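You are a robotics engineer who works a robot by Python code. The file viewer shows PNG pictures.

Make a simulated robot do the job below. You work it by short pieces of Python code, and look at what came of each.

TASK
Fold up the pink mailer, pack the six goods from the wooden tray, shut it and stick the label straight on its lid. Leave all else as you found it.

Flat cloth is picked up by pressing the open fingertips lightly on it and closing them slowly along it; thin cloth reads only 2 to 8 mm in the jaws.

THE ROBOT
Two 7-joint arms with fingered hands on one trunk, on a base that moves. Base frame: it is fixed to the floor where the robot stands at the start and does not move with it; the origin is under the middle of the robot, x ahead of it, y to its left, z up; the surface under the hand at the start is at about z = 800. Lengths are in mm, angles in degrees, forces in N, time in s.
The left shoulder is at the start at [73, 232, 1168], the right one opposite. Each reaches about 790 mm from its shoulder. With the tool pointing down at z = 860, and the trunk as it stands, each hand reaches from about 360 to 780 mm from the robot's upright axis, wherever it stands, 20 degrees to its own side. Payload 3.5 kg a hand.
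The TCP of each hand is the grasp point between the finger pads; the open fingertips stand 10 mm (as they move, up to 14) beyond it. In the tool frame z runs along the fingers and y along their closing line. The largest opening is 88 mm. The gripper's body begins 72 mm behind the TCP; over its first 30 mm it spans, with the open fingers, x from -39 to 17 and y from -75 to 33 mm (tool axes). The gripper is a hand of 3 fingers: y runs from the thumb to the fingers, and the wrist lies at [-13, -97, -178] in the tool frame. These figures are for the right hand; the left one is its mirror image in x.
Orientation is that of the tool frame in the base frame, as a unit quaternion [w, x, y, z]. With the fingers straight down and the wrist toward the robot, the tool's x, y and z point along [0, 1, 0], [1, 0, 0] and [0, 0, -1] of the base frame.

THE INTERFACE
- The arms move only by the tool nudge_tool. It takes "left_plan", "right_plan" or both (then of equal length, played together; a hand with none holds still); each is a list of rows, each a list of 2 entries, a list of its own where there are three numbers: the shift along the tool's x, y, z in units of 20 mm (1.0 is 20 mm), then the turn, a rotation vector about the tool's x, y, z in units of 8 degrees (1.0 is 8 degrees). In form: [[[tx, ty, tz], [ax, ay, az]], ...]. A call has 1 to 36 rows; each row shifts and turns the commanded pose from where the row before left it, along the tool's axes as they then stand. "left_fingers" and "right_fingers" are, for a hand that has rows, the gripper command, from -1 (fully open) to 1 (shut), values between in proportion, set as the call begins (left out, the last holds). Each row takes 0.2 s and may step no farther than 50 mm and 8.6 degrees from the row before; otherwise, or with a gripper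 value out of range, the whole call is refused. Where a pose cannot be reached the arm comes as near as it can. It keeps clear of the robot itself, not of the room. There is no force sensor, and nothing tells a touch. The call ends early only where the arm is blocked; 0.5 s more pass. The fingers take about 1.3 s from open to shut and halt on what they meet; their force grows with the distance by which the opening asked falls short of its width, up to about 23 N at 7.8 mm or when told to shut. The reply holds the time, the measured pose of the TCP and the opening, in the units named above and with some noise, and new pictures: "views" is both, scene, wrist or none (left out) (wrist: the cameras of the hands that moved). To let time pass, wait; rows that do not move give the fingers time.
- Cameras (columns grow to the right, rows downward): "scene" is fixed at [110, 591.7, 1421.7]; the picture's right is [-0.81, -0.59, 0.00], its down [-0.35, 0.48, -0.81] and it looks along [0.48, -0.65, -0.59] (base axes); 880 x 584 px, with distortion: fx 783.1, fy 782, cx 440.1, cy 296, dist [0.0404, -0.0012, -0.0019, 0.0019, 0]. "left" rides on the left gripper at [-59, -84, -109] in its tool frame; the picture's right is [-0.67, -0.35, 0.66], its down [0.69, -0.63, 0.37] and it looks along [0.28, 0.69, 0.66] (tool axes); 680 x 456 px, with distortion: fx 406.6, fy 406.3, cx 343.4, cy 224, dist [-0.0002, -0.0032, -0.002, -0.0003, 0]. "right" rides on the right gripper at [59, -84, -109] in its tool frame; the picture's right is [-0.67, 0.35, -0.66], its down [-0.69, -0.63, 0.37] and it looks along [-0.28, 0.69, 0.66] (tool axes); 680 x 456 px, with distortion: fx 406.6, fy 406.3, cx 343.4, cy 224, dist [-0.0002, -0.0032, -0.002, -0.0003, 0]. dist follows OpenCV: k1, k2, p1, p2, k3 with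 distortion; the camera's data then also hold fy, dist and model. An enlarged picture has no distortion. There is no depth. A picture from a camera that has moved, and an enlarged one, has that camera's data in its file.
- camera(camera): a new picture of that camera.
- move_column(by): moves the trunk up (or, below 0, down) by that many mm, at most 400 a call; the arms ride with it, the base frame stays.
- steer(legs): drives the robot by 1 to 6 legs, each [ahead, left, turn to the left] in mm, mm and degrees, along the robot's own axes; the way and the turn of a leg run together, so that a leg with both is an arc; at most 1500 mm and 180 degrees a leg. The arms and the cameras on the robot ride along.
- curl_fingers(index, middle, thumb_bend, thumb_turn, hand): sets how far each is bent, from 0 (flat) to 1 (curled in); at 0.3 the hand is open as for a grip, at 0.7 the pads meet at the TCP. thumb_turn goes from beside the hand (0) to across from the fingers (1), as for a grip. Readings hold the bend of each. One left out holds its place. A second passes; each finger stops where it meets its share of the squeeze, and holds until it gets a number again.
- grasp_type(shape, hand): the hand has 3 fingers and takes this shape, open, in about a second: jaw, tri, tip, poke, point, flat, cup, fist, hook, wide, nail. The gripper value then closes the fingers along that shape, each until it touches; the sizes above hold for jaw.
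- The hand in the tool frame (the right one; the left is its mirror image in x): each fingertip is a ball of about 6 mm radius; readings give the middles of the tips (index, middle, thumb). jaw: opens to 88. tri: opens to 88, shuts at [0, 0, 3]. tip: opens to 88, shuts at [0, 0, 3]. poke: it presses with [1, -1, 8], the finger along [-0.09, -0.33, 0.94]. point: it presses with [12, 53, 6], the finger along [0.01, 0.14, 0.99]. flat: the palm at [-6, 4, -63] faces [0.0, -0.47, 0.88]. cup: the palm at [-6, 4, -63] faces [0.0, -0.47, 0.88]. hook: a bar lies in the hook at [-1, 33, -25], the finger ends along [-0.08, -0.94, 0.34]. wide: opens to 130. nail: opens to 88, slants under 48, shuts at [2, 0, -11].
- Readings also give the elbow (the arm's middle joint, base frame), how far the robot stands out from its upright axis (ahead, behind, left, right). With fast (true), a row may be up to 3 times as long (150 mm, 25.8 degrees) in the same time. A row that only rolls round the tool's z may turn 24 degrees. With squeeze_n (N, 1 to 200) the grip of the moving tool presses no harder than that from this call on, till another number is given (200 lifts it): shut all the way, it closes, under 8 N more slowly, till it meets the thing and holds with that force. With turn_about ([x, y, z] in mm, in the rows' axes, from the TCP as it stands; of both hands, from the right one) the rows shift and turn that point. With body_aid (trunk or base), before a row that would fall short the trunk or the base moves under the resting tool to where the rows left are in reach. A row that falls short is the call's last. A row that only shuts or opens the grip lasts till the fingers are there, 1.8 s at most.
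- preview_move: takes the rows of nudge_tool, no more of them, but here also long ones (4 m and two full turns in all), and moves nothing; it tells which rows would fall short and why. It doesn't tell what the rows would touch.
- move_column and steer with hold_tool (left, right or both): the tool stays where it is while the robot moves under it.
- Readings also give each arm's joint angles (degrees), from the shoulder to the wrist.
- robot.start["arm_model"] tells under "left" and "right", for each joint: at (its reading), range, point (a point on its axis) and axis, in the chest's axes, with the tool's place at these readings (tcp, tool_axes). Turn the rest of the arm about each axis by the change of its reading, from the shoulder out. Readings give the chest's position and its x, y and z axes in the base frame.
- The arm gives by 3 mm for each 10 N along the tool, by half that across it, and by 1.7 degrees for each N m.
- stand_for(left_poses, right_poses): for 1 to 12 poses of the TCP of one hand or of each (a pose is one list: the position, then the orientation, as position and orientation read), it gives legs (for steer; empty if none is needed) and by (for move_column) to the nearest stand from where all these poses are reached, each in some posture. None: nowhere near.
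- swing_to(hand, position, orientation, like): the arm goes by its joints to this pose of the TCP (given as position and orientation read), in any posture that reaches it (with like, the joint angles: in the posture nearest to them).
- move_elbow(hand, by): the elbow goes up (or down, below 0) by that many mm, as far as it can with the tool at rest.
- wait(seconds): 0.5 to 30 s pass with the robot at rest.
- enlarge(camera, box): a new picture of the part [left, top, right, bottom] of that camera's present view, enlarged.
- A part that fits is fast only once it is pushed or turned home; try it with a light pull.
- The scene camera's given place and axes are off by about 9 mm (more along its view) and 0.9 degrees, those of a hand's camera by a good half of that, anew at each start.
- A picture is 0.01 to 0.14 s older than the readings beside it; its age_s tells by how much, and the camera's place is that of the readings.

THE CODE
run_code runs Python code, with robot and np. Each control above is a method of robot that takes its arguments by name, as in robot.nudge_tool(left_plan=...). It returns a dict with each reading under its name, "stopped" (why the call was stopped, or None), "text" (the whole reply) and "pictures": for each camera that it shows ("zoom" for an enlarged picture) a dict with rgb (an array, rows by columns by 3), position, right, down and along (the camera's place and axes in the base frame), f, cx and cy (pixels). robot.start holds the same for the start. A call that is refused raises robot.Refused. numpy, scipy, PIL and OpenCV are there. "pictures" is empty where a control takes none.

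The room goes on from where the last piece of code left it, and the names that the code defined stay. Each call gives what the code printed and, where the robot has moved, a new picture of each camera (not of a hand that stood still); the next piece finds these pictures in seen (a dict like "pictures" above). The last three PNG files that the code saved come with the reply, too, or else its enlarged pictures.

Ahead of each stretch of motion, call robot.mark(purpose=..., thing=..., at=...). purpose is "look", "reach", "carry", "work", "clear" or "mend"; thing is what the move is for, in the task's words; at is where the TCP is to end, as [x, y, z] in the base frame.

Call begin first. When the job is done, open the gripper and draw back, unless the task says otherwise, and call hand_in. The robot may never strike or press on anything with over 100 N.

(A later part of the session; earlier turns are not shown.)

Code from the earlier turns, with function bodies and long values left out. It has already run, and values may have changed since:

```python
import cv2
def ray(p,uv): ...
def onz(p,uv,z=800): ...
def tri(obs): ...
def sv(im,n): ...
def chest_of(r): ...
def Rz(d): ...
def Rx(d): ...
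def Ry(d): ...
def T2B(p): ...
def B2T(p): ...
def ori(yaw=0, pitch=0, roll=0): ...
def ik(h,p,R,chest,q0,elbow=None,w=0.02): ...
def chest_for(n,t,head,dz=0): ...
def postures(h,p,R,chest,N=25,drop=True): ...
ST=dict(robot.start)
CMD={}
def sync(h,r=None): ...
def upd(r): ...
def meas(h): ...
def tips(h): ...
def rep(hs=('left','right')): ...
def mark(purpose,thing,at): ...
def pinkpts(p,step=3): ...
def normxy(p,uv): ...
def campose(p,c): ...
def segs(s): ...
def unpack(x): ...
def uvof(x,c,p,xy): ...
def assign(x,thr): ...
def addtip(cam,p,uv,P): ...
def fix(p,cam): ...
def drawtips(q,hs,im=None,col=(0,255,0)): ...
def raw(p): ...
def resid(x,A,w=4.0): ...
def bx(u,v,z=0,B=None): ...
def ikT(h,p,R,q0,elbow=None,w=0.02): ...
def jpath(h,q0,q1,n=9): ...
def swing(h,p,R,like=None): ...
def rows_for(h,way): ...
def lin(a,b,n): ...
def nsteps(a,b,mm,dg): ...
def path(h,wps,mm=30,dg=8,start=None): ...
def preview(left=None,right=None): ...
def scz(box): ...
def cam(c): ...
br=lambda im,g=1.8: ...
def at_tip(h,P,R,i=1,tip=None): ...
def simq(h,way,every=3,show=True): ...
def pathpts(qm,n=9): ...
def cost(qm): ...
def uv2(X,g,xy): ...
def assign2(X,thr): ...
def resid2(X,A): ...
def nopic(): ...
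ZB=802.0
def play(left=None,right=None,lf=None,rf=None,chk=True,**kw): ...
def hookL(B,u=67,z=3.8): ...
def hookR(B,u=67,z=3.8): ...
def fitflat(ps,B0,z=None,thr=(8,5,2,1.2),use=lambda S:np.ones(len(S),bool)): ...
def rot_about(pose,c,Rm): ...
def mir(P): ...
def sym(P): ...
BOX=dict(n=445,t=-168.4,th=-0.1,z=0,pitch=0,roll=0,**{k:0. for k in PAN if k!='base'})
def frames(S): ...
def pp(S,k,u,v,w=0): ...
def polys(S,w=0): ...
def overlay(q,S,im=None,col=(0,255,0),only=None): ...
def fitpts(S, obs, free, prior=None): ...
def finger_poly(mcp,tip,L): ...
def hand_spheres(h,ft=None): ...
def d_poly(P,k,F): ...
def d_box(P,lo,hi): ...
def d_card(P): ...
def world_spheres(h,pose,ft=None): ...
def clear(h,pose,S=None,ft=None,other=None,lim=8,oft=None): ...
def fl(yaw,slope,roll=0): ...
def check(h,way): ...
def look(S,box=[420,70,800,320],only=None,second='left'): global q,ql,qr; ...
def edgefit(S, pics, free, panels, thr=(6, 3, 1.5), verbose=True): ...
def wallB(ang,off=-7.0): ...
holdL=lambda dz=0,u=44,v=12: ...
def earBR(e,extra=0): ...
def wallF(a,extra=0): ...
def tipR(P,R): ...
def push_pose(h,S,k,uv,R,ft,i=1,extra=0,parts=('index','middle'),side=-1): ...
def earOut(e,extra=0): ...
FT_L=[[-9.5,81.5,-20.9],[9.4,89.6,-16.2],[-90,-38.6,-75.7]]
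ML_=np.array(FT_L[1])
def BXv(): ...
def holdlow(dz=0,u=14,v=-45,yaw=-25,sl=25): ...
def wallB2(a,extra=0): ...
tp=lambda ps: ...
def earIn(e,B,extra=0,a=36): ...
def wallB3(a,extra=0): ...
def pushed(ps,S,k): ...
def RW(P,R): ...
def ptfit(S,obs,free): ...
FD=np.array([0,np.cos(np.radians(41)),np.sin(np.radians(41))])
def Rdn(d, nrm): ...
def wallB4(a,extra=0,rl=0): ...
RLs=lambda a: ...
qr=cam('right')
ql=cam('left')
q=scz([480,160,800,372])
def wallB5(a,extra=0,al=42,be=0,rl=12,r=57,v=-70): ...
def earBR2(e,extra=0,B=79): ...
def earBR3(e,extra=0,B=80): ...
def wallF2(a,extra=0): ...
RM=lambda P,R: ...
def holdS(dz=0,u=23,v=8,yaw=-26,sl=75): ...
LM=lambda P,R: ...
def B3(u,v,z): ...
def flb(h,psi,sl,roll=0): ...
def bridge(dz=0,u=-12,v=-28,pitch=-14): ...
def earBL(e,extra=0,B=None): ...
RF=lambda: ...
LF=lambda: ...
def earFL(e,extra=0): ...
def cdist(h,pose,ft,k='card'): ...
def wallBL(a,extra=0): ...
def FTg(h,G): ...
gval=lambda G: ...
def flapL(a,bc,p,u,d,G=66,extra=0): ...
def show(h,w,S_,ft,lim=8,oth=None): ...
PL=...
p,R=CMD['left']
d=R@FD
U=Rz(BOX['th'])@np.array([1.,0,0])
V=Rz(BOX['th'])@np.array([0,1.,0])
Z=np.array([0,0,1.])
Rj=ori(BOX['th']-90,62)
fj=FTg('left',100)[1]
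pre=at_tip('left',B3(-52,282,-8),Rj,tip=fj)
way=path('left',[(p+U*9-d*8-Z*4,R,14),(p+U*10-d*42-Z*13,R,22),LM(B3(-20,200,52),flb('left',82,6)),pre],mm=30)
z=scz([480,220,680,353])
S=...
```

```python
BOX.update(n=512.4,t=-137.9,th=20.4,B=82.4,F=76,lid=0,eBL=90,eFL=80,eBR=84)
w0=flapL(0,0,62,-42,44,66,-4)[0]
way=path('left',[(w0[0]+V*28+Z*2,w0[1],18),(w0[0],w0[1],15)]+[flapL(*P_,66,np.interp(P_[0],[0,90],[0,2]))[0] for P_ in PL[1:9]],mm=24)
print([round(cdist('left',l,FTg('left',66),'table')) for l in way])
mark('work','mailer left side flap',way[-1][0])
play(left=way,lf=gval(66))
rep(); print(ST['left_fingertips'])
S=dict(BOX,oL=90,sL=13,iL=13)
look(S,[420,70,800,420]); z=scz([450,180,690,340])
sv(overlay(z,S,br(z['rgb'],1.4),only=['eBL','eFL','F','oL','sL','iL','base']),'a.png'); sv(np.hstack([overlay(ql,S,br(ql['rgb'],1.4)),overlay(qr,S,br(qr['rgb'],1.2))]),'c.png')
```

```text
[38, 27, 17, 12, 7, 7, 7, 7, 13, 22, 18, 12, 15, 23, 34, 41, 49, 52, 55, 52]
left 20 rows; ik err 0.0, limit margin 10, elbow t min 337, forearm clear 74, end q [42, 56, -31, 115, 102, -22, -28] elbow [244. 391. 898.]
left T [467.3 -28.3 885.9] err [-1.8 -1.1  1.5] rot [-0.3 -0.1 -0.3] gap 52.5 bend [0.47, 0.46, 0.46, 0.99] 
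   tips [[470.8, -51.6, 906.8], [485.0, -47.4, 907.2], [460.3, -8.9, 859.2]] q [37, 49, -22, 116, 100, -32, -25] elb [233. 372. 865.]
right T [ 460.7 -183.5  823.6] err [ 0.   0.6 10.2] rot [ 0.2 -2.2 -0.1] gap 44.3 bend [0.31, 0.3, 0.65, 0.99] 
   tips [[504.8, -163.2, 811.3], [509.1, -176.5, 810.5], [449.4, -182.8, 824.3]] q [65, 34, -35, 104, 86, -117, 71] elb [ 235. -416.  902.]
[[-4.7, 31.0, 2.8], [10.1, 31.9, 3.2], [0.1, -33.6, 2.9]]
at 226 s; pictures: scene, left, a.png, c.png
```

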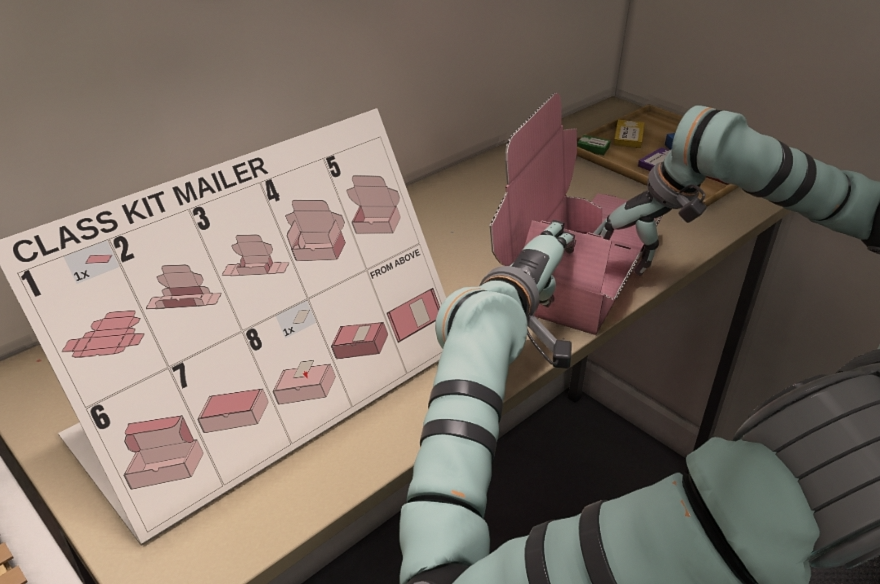

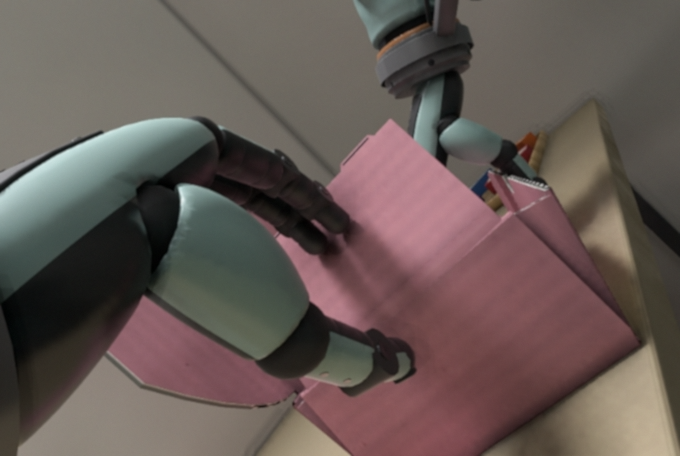

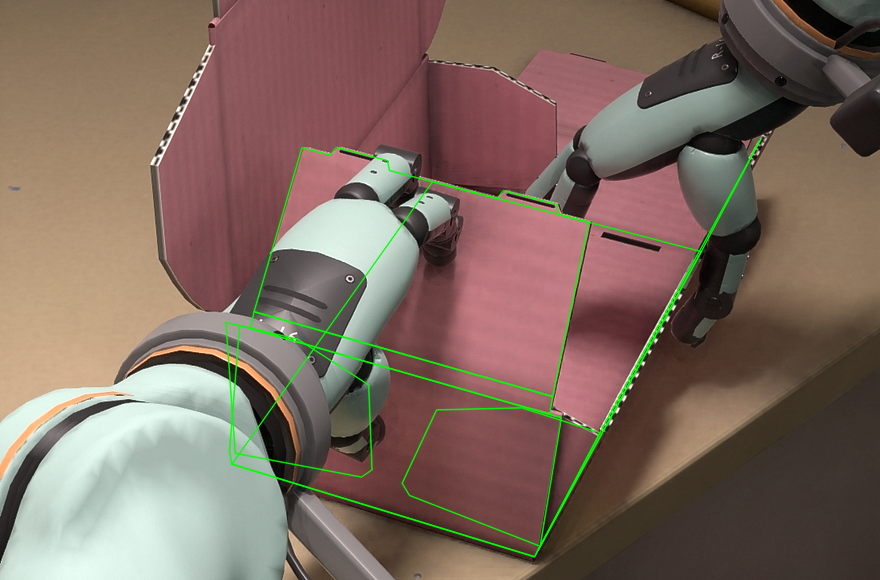

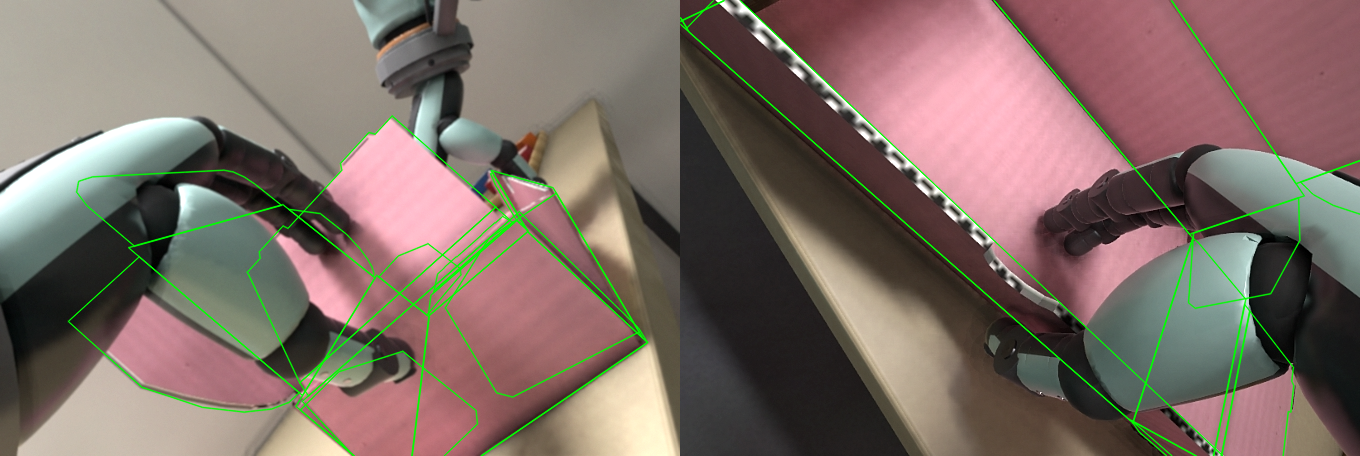

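```python
p,R=CMD['right']; tipc=np.array([-2,49.5,2.5]); P0=p+R@tipc
w=at_tip('right',P0+U*1.0,ori(19.0,-25),tip=tipc)
mark('work','mailer front wall',w[0])
play(right=path('right',[w],dg=4))
rep(['right']); print(ST['right_fingertips'])
S=dict(BOX,oL=90,sL=13,iL=13,F=86)
look(S,[420,70,800,420]); z=scz([450,180,690,340])
S=edgefit(S,[q,z,ql,qr],['n','t','th','B','F'],['tuck','wL','wR','oL','iL','F','eFR'],thr=(6,3,1.5))
sv(overlay(z,S,br(z['rgb'],1.4),only=['eBL','eFL','F','oL','sL','iL','base']),'a.png'); sv(np.hstack([overlay(ql,S,br(ql['rgb'],1.4),only=['F','eFR','oL']),overlay(qr,S,br(qr['rgb'],1.2))]),'c.png')
```

```text
right 3 rows; ik err 0.0, limit margin 39, elbow t min -404, forearm clear 126, end q [73, 32, -40, 90, 100, -125, 73] elbow [ 263. -391.  935.]
right T [ 466.2 -182.4  831.7] err [1.2 0.3 9.5] rot [ 0.4 -2.8 -0.2] gap 46.0 bend [0.31, 0.31, 0.64, 0.99] 
   tips [[507.5, -163.2, 810.8], [511.6, -178.0, 810.7], [455.8, -182.3, 834.8]] q [72, 32, -39, 93, 99, -126, 75] elb [ 264. -397.  934.]
[[5.0, 49.8, 2.1], [-10.3, 49.1, 2.7], [3.4, -10.3, 0.8]]
{'n': 512.4, 't': -138.2, 'th': 20.2, 'B': 82.0, 'F': 88.3} n 292 med 0.30
at 227 s; pictures: scene, right, a.png, c.png
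```

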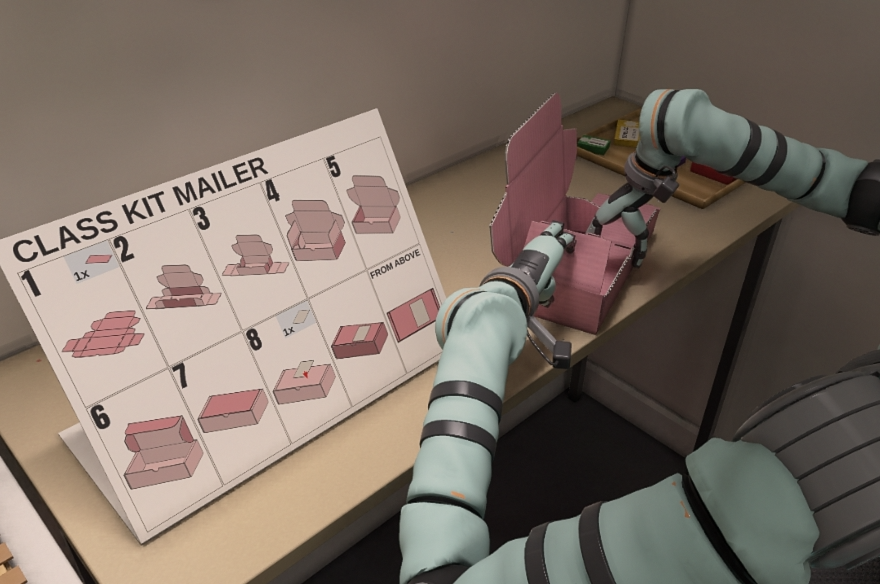

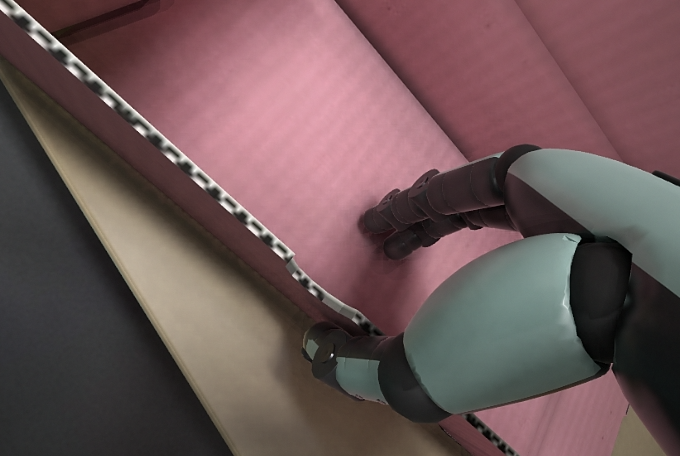

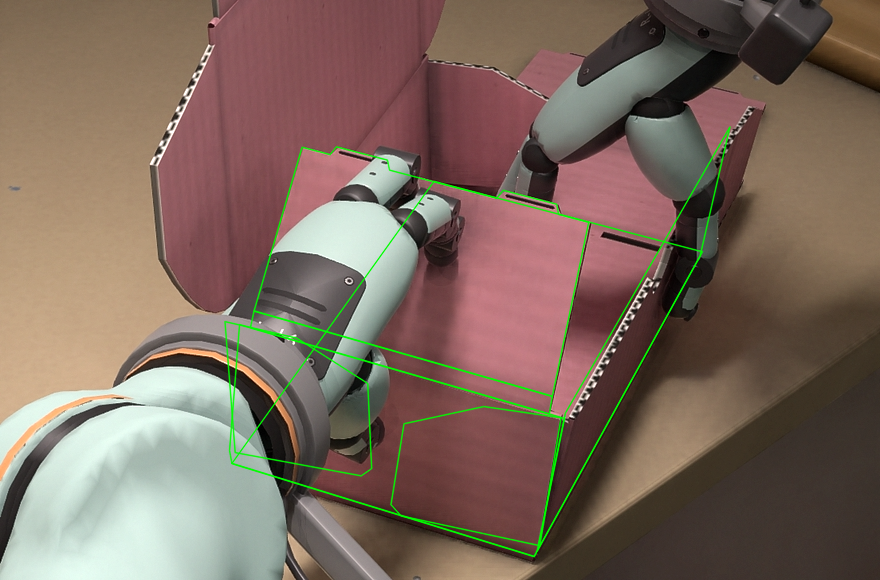

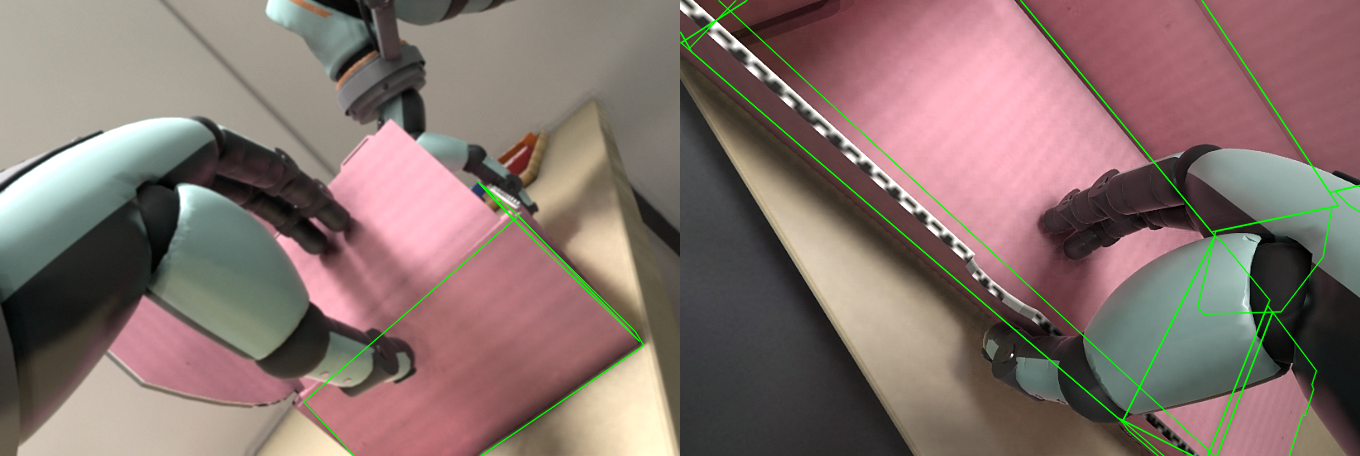

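```python
BOX.update(n=512.4,t=-138.1,th=20.3,B=82,F=86,eFL=90)
way=path('left',[flapL(*P_,66,2)[0] for P_ in PL[9:]],mm=14)
mark('work','mailer left inner wall',way[-1][0])
play(left=way)
rep(); print(ST['left_fingertips'])
S=dict(BOX,oL=90,sL=53,iL=53)
look(S,[420,70,800,420]); z=scz([470,200,680,340])
sv(overlay(z,S,br(z['rgb'],1.4),only=['F','oL','sL','iL']),'a.png'); sv(np.hstack([overlay(ql,S,br(ql['rgb'],1.4),only=['F','oL','sL','iL']),overlay(qr,S,br(qr['rgb'],1.2),only=['F','oL','sL','iL'])]),'c.png')
```

```text
left 6 rows; ik err 0.0, limit margin 30, elbow t min 346, forearm clear 72, end q [50, 48, -33, 111, 84, -48, 1] elbow [279. 346. 888.]
left T [480.  -51.9 847. ] err [1.4 0.8 1.2] rot [-0.1 -0.3  0.2] gap 54.5 bend [0.45, 0.45, 0.46, 0.99] 
   tips [[486.1, -81.6, 860.5], [499.0, -77.9, 860.4], [470.4, -25.7, 828.1]] q [50, 50, -34, 112, 84, -45, 2] elb [283. 350. 898.]
right T [ 466.2 -182.6  831.7] err [1.2 0.1 9.5] rot [ 0.4 -2.8 -0.2] gap 45.8 bend [0.31, 0.31, 0.64, 0.99] 
   tips [[507.6, -163.4, 810.8], [511.7, -178.2, 810.7], [455.8, -182.5, 834.8]] q [73, 32, -39, 93, 99, -126, 75] elb [ 264. -397.  934.]
[[-4.7, 32.7, 2.8], [8.7, 33.6, 3.5], [0.1, -33.6, 2.9]]
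at 228 s; pictures: scene, left, a.png, c.png
```

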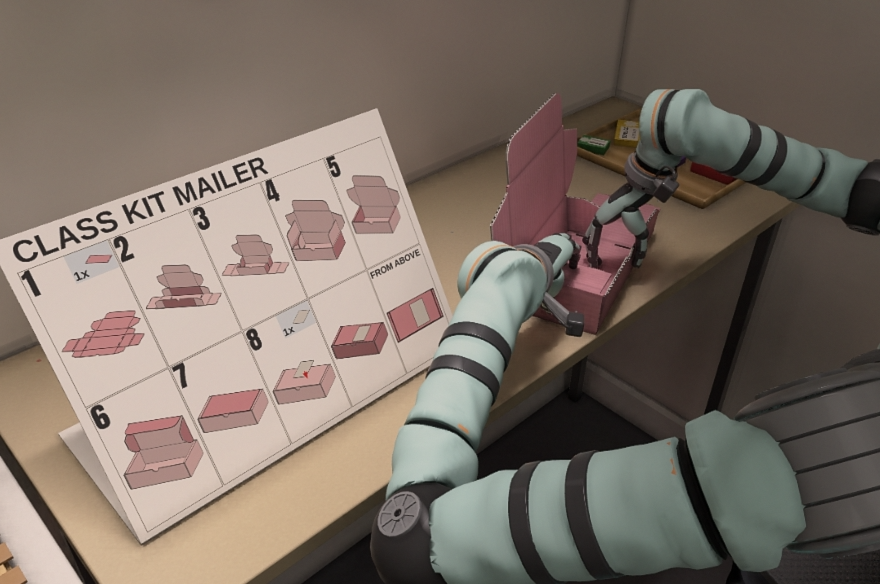

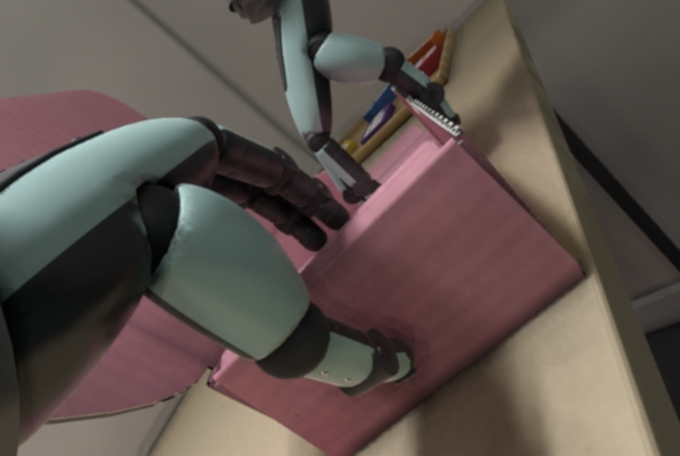

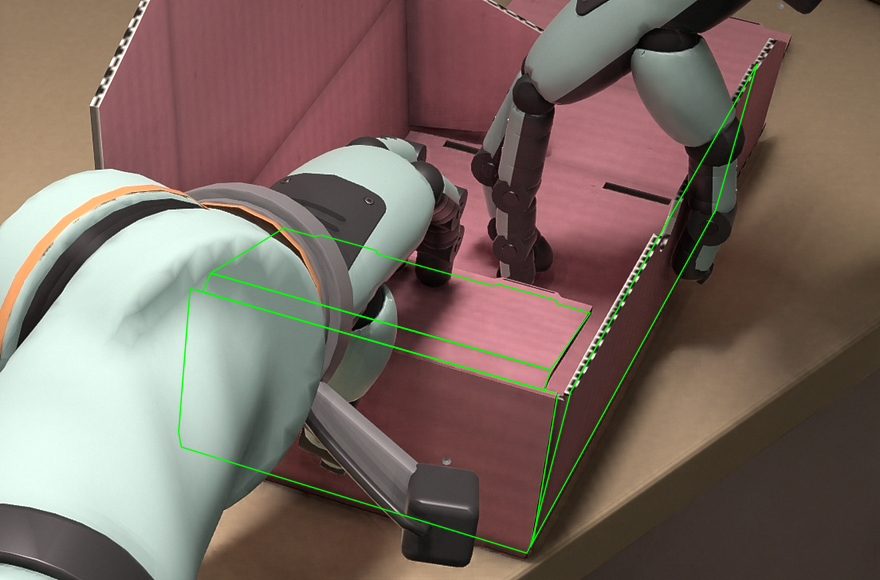

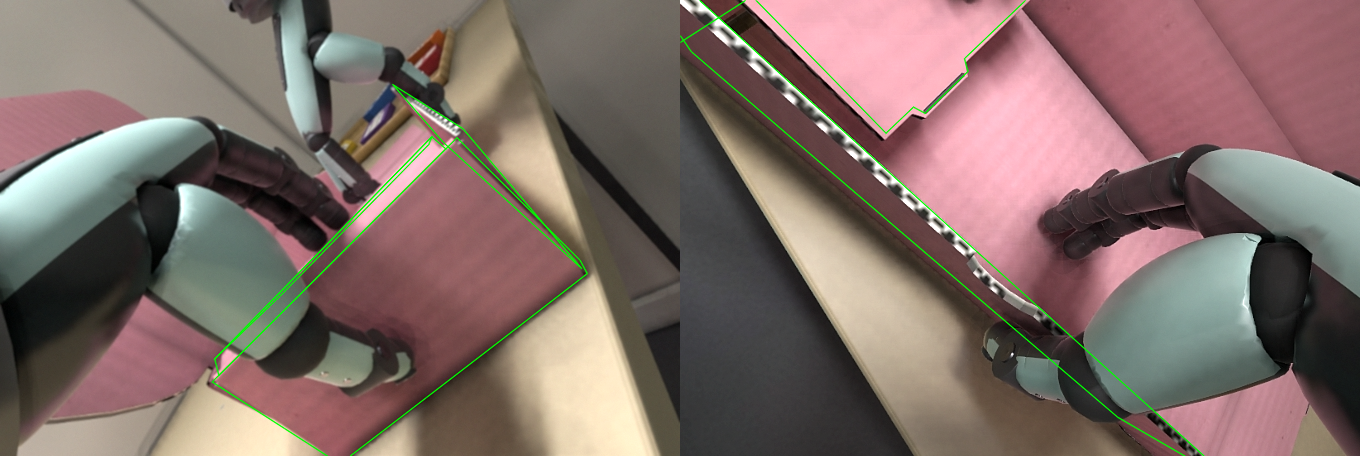

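```python
def thumbpose(h,vt,zt,p,G,u=-2):
    s=1 if h=='left' else -1
    return at_tip(h,B3(u,s*vt,zt-ZB),ori(BOX['th']-90*s,p),tip=FTg(h,G)[2])
wA=[thumbpose('left',118.5,829,20.7,53),thumbpose('left',118.3,828,12.5,52)]
wB=[thumbpose('left',118,827,5,38.6),thumbpose('left',117.5,824,0,26),thumbpose('left',117.3,822.5,0,24),thumbpose('left',117.3,822.5,0,24)]
for w,G,bc in zip(wA+wB,(53,52,38.6,26,24),(125,135,156,177,180)): show('left',w,dict(BOX,oL=90,sL=bc/2,iL=bc/2),FTg('left',G))
mark('work','mailer left inner wall',wB[-1][0])
play(left=wA,lf=gval(52))
play(left=wB,lf=1)
rep(); print(ST['left_fingertips'])
S=dict(BOX,oL=90,sL=90,iL=90)
look(S,[420,70,800,420]); z=scz([470,200,680,340])
sv(overlay(z,S,br(z['rgb'],1.4),only=['F','oL','sL','iL']),'a.png'); sv(np.hstack([overlay(ql,S,br(ql['rgb'],1.4),only=['F','oL','sL','iL']),overlay(qr,S,br(qr['rgb'],1.2),only=['F','oL','sL','iL'])]),'c.png')
```

```text
mid uvz [  7.  69. 847.] thumb [ -2. 119. 829.] thumb/eFL 7, thumb/oL 2, index/iL -3, middle/iL -2
   mid uvz [  7.  67. 838.] thumb [ -2. 118. 828.] thumb/eFL 6, thumb/oL 2, thumb/sL 5, index/iL -1, middle/iL -1
   mid uvz [  7.  79. 829.] thumb [ -2. 118. 827.] thumb/eFL 6, thumb/oL 2, thumb/sL 4, index/iL -1, middle/iL -0
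   mid uvz [  7.  92. 823.] thumb [ -2. 118. 824.] index/eFL 6, thumb/eFL 5, middle/eBL 6, thumb/oL 1, thumb/sL 3, index/iL 1, middle/iL 1
   mid uvz [  7.  93. 822.] thumb [ -2. 117. 822.] index/eFL 4, thumb/eFL 5, middle/eBL 5, thumb/eBL 8, index/oL 8, thumb/oL 1, thumb/sL 3, index/iL 1, middle/iL 2, thumb/iL 8
left 2 rows; ik err 0.0, limit margin 34, elbow t min 330, forearm clear 94, end q [62, 50, -43, 108, 87, -63, 16] elbow [317. 330. 934.]
left 4 rows; ik err 0.0, limit margin 38, elbow t min 314, forearm clear 109, end q [70, 50, -50, 105, 93, -74, 22] elbow [335. 314. 962.]
left T [473.7 -39.8 826.8] err [-0.3  0.2  2.3] rot [-0.4 -0.1  0.2] gap 23.3 bend [0.62, 0.61, 0.62, 1.0] 
   tips [[474.7, -56.7, 825.0], [487.6, -52.5, 825.4], [470.3, -29.5, 826.6]] q [70, 51, -49, 106, 93, -74, 23] elb [336. 316. 965.]
right T [ 466.3 -182.4  831.8] err [1.3 0.2 9.6] rot [ 0.5 -2.6 -0.4] gap 45.6 bend [0.31, 0.31, 0.64, 0.99] 
   tips [[507.6, -163.4, 810.8], [511.9, -178.1, 810.0], [455.9, -182.3, 835.0]] q [73, 32, -39, 93, 100, -126, 75] elb [ 266. -396.  936.]
[[-5.0, 16.1, 1.9], [8.6, 16.7, 1.5], [0.4, -10.9, 0.1]]
at 231 s; pictures: scene, left, a.png, c.png
```

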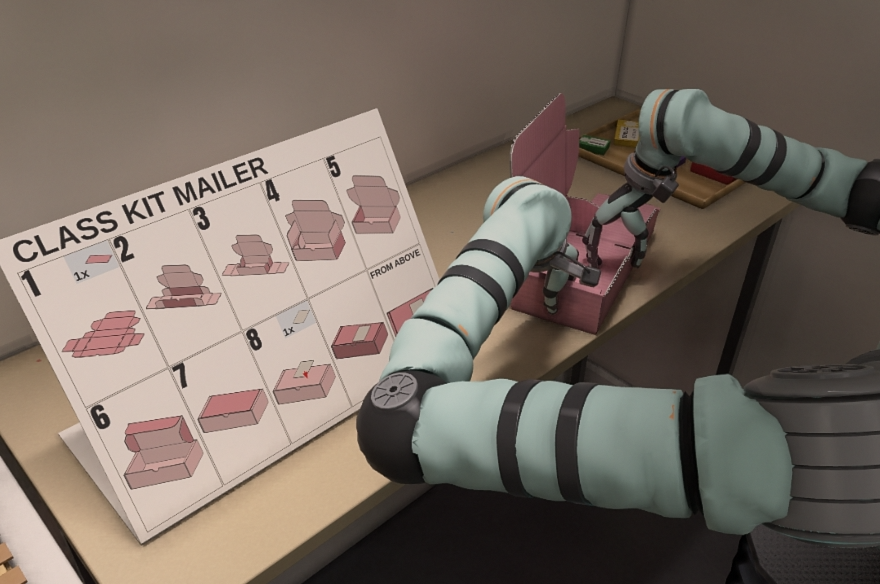

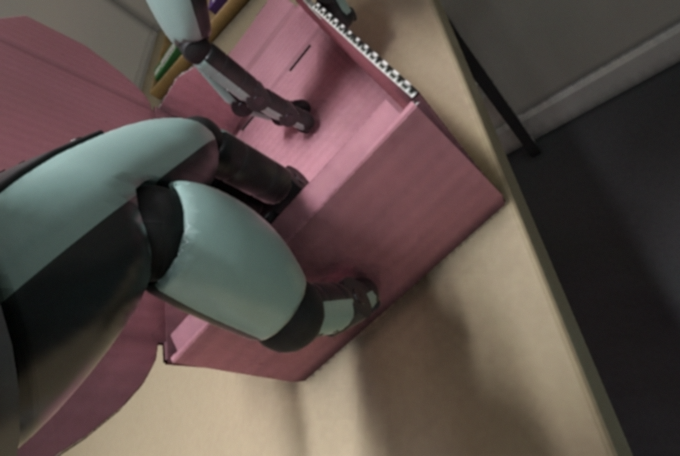

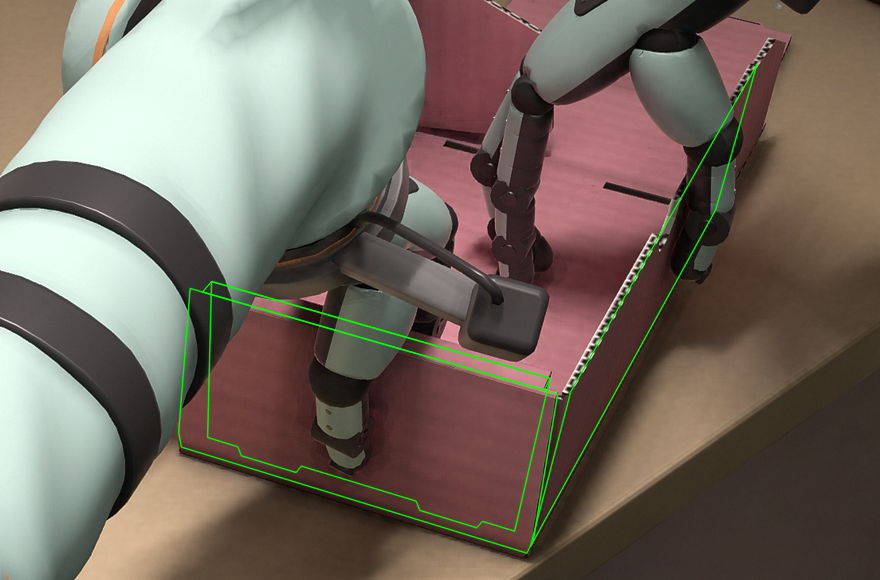

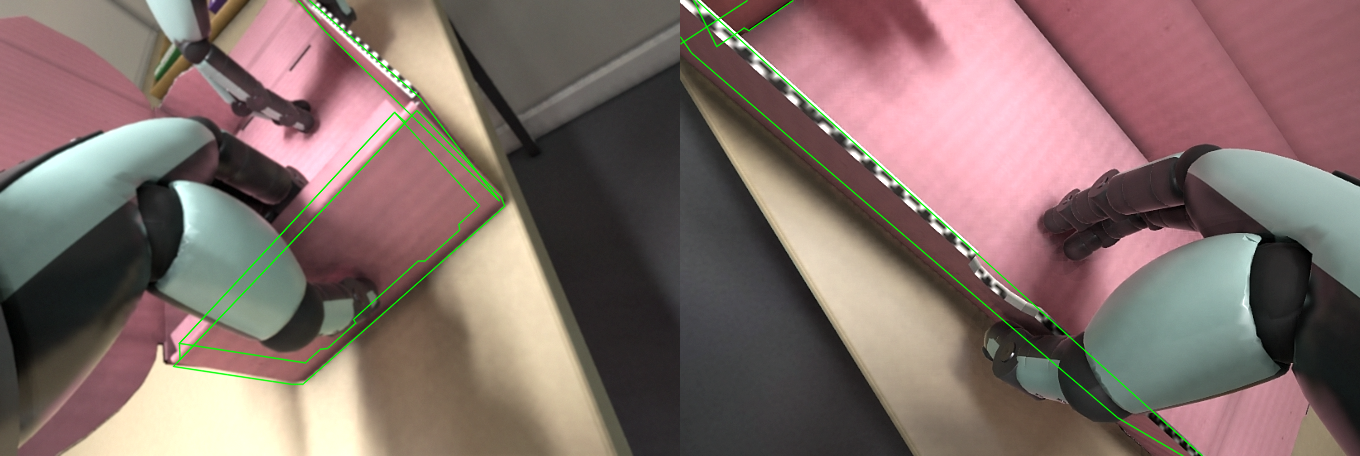

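```python
def uvz(P): return (Rz(-BOX['th'])@(np.asarray(P)-np.array([BOX['n'],BOX['t'],0]))).round(1)
p,R=CMD['left']
play(left=[(p+Z*2.5+V*1,R),(p+Z*5+V*2,R),(p+Z*5+V*2,R)])
rep(['left']); print(ST['left_fingertips'],[uvz(t_).tolist() for t_ in tips('left')])
qr=cam('right'); zq=fix(robot.enlarge(camera='right',box=[0,0,200,134])["pictures"]["zoom"],'right'); sv(overlay(zq,S,br(zq['rgb'],1.6),only=['iL','base']),'a.png')
```

```text
left 3 rows; ik err 0.0, limit margin 38, elbow t min 316, forearm clear 115, end q [71, 51, -50, 106, 94, -74, 23] elbow [336. 317. 965.]
left T [473.9 -36.1 827.4] err [ 0.6  2.  -2.1] rot [-0.3  0.   0.1] gap 11.0 bend [0.69, 0.68, 0.66, 1.0] 
   tips [[472.2, -46.2, 825.7], [486.6, -42.1, 826.4], [469.6, -31.0, 827.1]] q [70, 51, -49, 106, 94, -74, 23] elb [340. 317. 967.]
[[-5.1, 8.8, 1.7], [9.8, 10.0, 1.0], [-2.3, -6.3, 0.3]] [[-5.8, 100.2, 825.7], [9.1, 99.0, 826.4], [-3.0, 115.3, 827.1]]
at 232 s; pictures: scene, left, a.png
```

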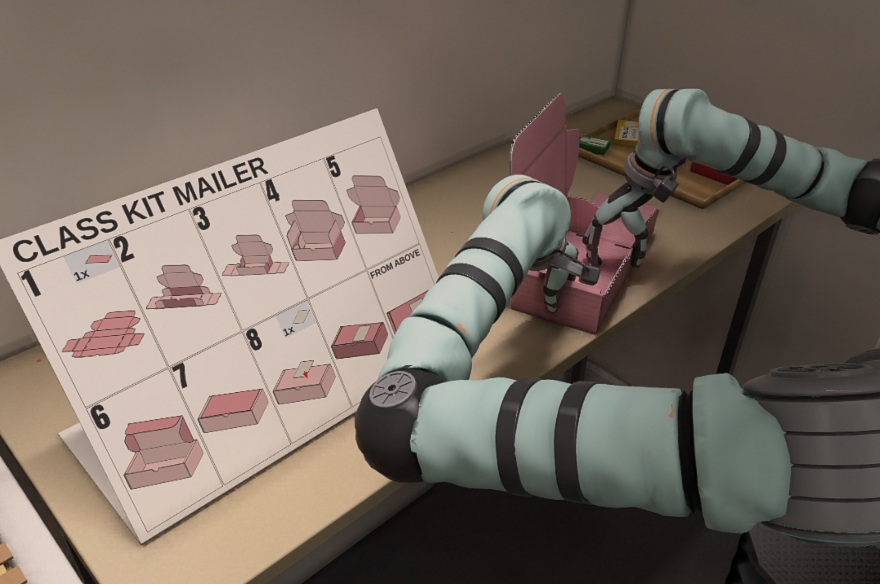

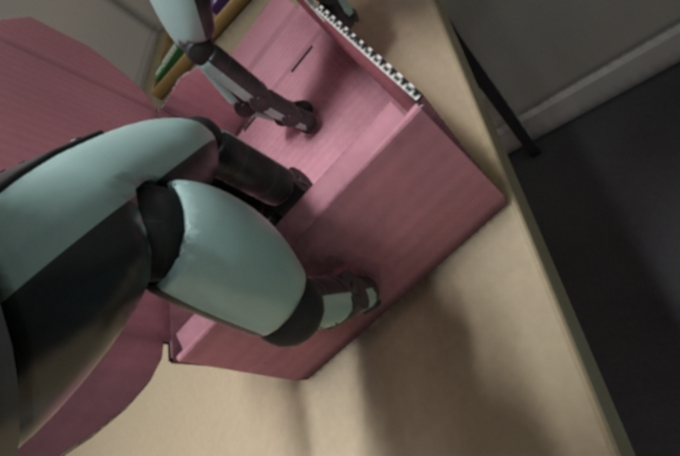

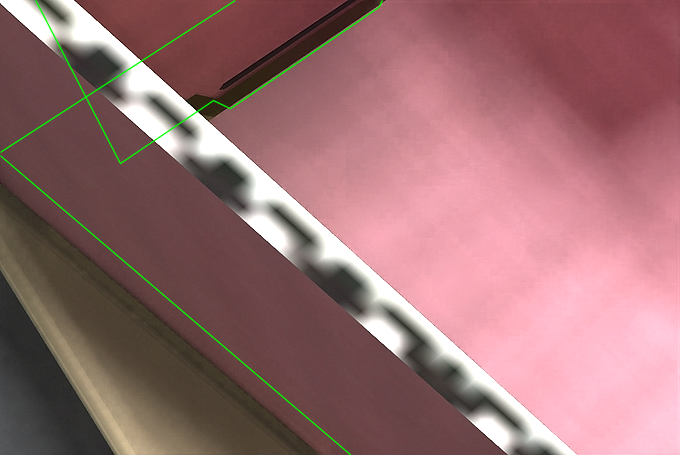

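```python
p,R=CMD['left']
play(left=[(p-Z*4,R),(p-Z*8,R),(p-Z*12,R),(p-Z*14,R)])
rep(['left']); print(ST['left_fingertips'],[uvz(t_).tolist() for t_ in tips('left')])
zq1=zq; zq=fix(robot.enlarge(camera='right',box=[0,0,200,134])["pictures"]["zoom"],'right'); sv(np.hstack([br(zq1['rgb'],1.7)[:228],br(zq['rgb'],1.7)[:228]]),'a.png')
zl=fix(robot.enlarge(camera='left',box=[300,50,480,171])["pictures"]["zoom"],'left'); sv(overlay(zl,S,br(zl['rgb'],1.3),only=['sL','oL']),'b.png')
```

```text
left 4 rows; ik err 0.0, limit margin 38, elbow t min 317, forearm clear 108, end q [69, 50, -50, 105, 92, -73, 23] elbow [336. 317. 956.]
left T [473.5 -37.2 824. ] err [0.2 0.9 8.5] rot [-0.8 -0.2  0.3] gap 11.7 bend [0.7, 0.69, 0.66, 1.0] 
   tips [[471.9, -47.3, 822.4], [486.2, -43.2, 823.1], [471.0, -31.4, 822.9]] q [70, 51, -49, 106, 93, -73, 22] elb [333. 319. 958.]
[[-5.1, 8.8, 1.7], [9.8, 10.0, 1.0], [-0.3, -6.4, 1.0]] [[-6.5, 99.2, 822.4], [8.4, 98.1, 823.1], [-1.8, 114.5, 822.9]]
at 233 s; pictures: scene, left, a.png, b.png
```

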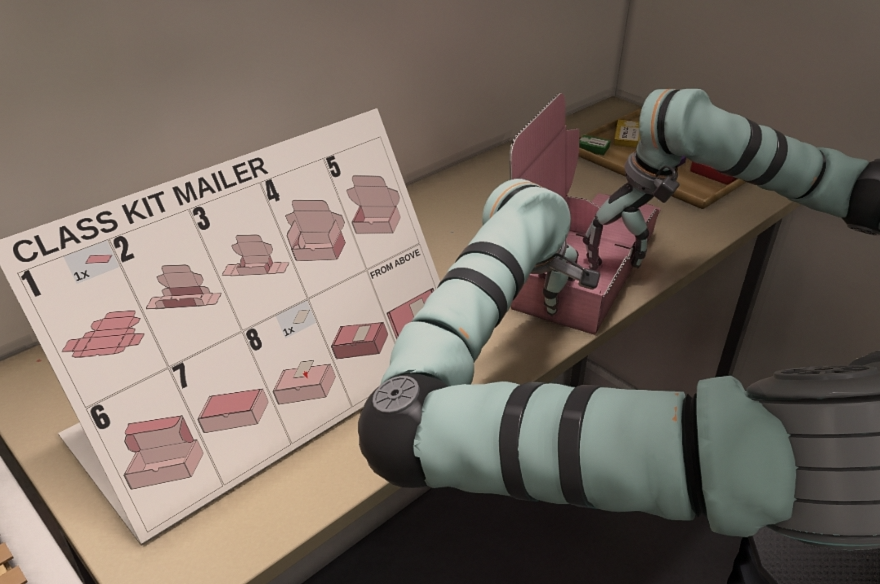

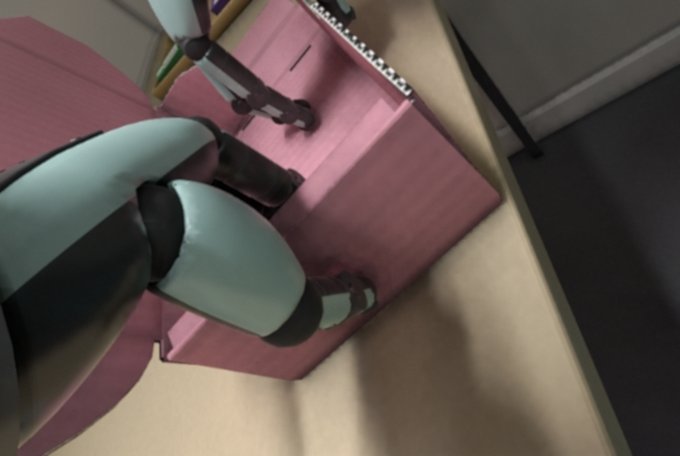

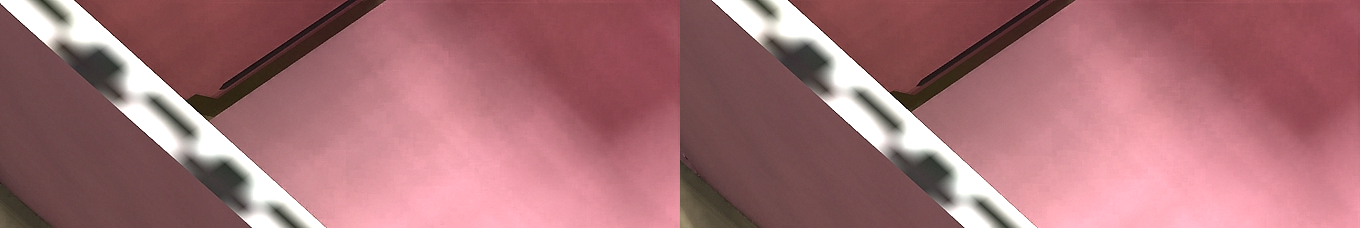

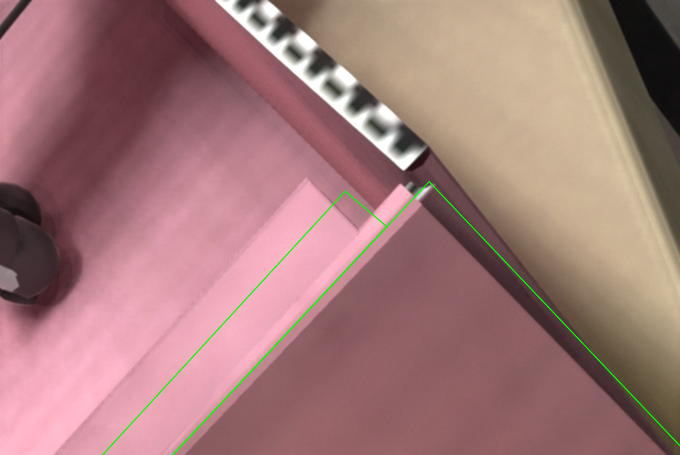

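```python
zq=fix(robot.enlarge(camera='right',box=[40,0,130,60])["pictures"]["zoom"],'right')
im=cv2.resize(br(zq['rgb'],2.0),None,fx=1.5,fy=1.5,interpolation=cv2.INTER_CUBIC); sv(im,'a.png')
for px in [(360,250),(130,300),(530,5),(200,225),(165,210),(120,240),(470,5)]:
    print(px,uvz(onz(zq,px,802.05)) )
print(uvz(zq['position']))
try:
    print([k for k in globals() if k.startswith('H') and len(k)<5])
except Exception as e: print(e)
z=scz([590,235,660,281]); sv(br(z['rgb'],1.6),'b.png')
```

```text
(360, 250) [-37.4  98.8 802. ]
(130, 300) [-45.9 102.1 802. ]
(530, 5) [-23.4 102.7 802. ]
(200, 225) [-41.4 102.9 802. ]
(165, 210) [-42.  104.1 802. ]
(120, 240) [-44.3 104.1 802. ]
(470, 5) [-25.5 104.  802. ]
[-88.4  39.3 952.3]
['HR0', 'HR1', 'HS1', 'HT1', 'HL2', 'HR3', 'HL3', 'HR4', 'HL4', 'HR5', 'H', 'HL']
at 233 s; pictures: a.png, b.png
```

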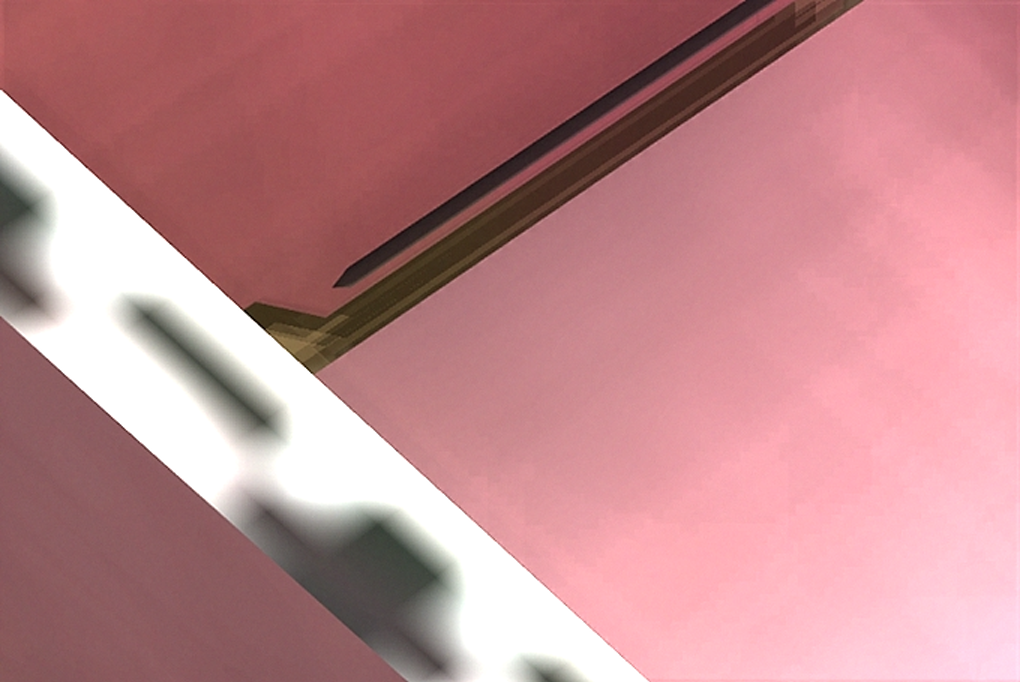

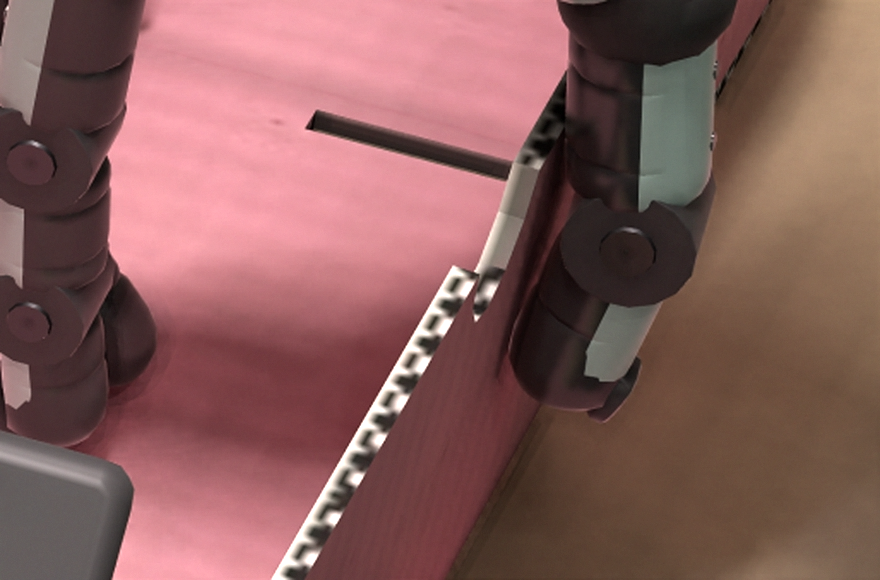

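```python
z=scz([580,275,625,305]); zl=fix(robot.enlarge(camera='left',box=[360,70,440,124])["pictures"]["zoom"],'left')
sv(br(z['rgb'],1.6),'a.png'); sv(br(zl['rgb'],1.2),'b.png')
```

```text
at 233 s; pictures: a.png, b.png
```

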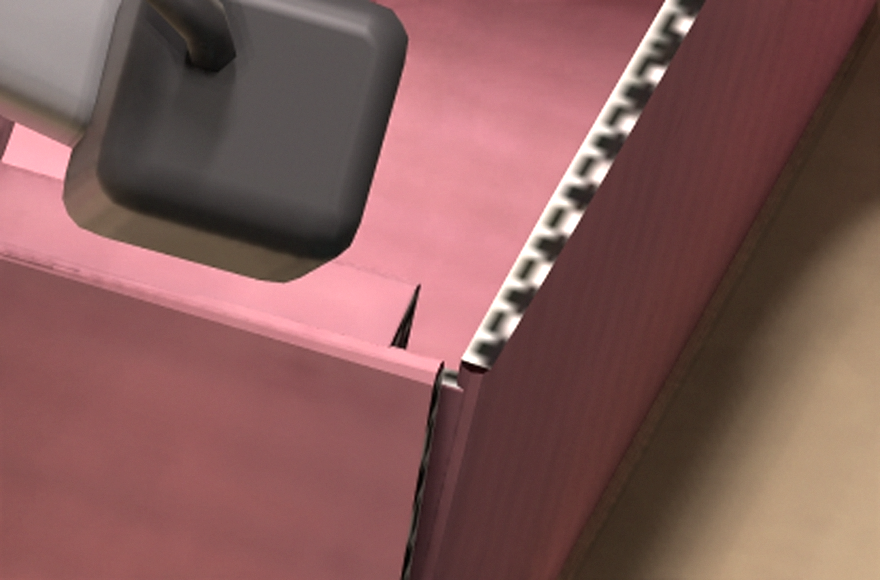

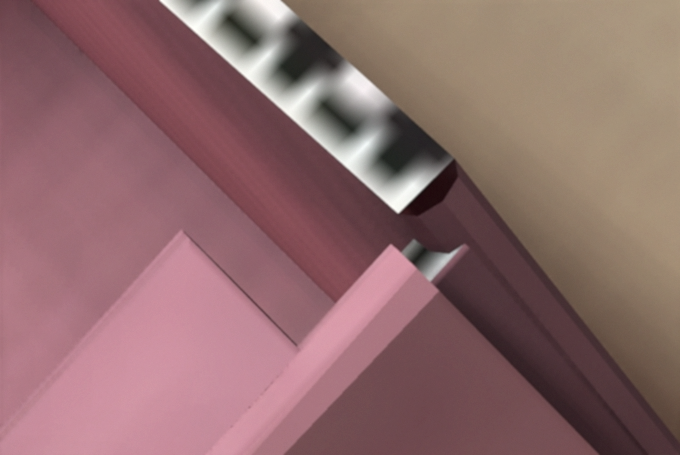

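```python
for nme,a,b_ in [('strip inner',(418,284),(183,230)),('outer top',(441,361),(390,244)),('outer low',(437,385),(437,290)),('front in',(463,361),(398,213)),('front out',(490,366),(456,162))]:
    X,r=tri([(z,a),(zl,b_)]); print(nme,uvz(X),np.round(r,2))
for nme,px in [('strip inner',(183,230)),('outer top',(390,244)),('outer low',(437,290))]:
    o=zl['position']; d=ray(zl,px); print(nme,[uvz(o+d*(zz_-o[2])/d[2]).tolist() for zz_ in (861,862,863,864,865,866)])
```

```text
strip inner [-52.8  99.2 862.6] [0.47 0.47]
outer top [-56.9 105.  860.3] [0.46 0.46]
outer low [-56.9 105.1 857.9] [0.34 0.34]
front in [-57.8 101.6 858.4] [0.45 0.45]
front out [-60.2 102.7 859.2] [0.23 0.23]
strip inner [[-52.6, 96.0, 861.0], [-52.7, 97.5, 862.0], [-52.7, 98.9, 863.0], [-52.7, 100.4, 864.0], [-52.7, 101.8, 865.0], [-52.8, 103.3, 866.0]]
outer top [[-56.9, 105.1, 861.0], [-56.9, 106.4, 862.0], [-56.8, 107.8, 863.0], [-56.8, 109.1, 864.0], [-56.8, 110.4, 865.0], [-56.7, 111.7, 866.0]]
outer low [[-56.9, 108.5, 861.0], [-56.8, 109.8, 862.0], [-56.8, 111.0, 863.0], [-56.8, 112.3, 864.0], [-56.7, 113.6, 865.0], [-56.7, 114.9, 866.0]]
at 233 s; pictures: none, as the robot has not moved
```

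```python
p,R=CMD['left']
mark('work','mailer left inner wall',p+Z*10)
play(left=[(p+Z*8,R),(p+Z*10,R),(p+Z*14,R)],lf=gval(36))
rep(['left']); print([uvz(t_).tolist() for t_ in tips('left')])
zq2=fix(robot.enlarge(camera='right',box=[0,0,200,134])["pictures"]["zoom"],'right'); sv(np.hstack([br(zq1['rgb'],1.7)[:300],br(zq2['rgb'],1.7)[:300]]),'a.png')
z2=scz([580,275,625,305]); sv(np.hstack([br(z['rgb'],1.6),br(z2['rgb'],1.6)]),'b.png')
```

```text
left 3 rows; ik err 0.0, limit margin 39, elbow t min 316, forearm clear 115, end q [71, 50, -50, 105, 94, -74, 22] elbow [334. 316. 965.]
left T [474.2 -39.  831.2] err [ 0.9 -0.9  1.7] rot [-0.5 -0.   0.2] gap 21.6 bend [0.64, 0.64, 0.61, 1.0] 
   tips [[474.7, -54.1, 829.7], [487.5, -49.6, 828.9], [469.9, -27.7, 830.6]] q [71, 52, -49, 106, 94, -74, 23] elb [336. 318. 966.]
[[-6.2, 91.8, 829.7], [7.4, 91.7, 828.9], [-1.5, 118.3, 830.6]]
at 234 s; pictures: scene, left, a.png, b.png
```

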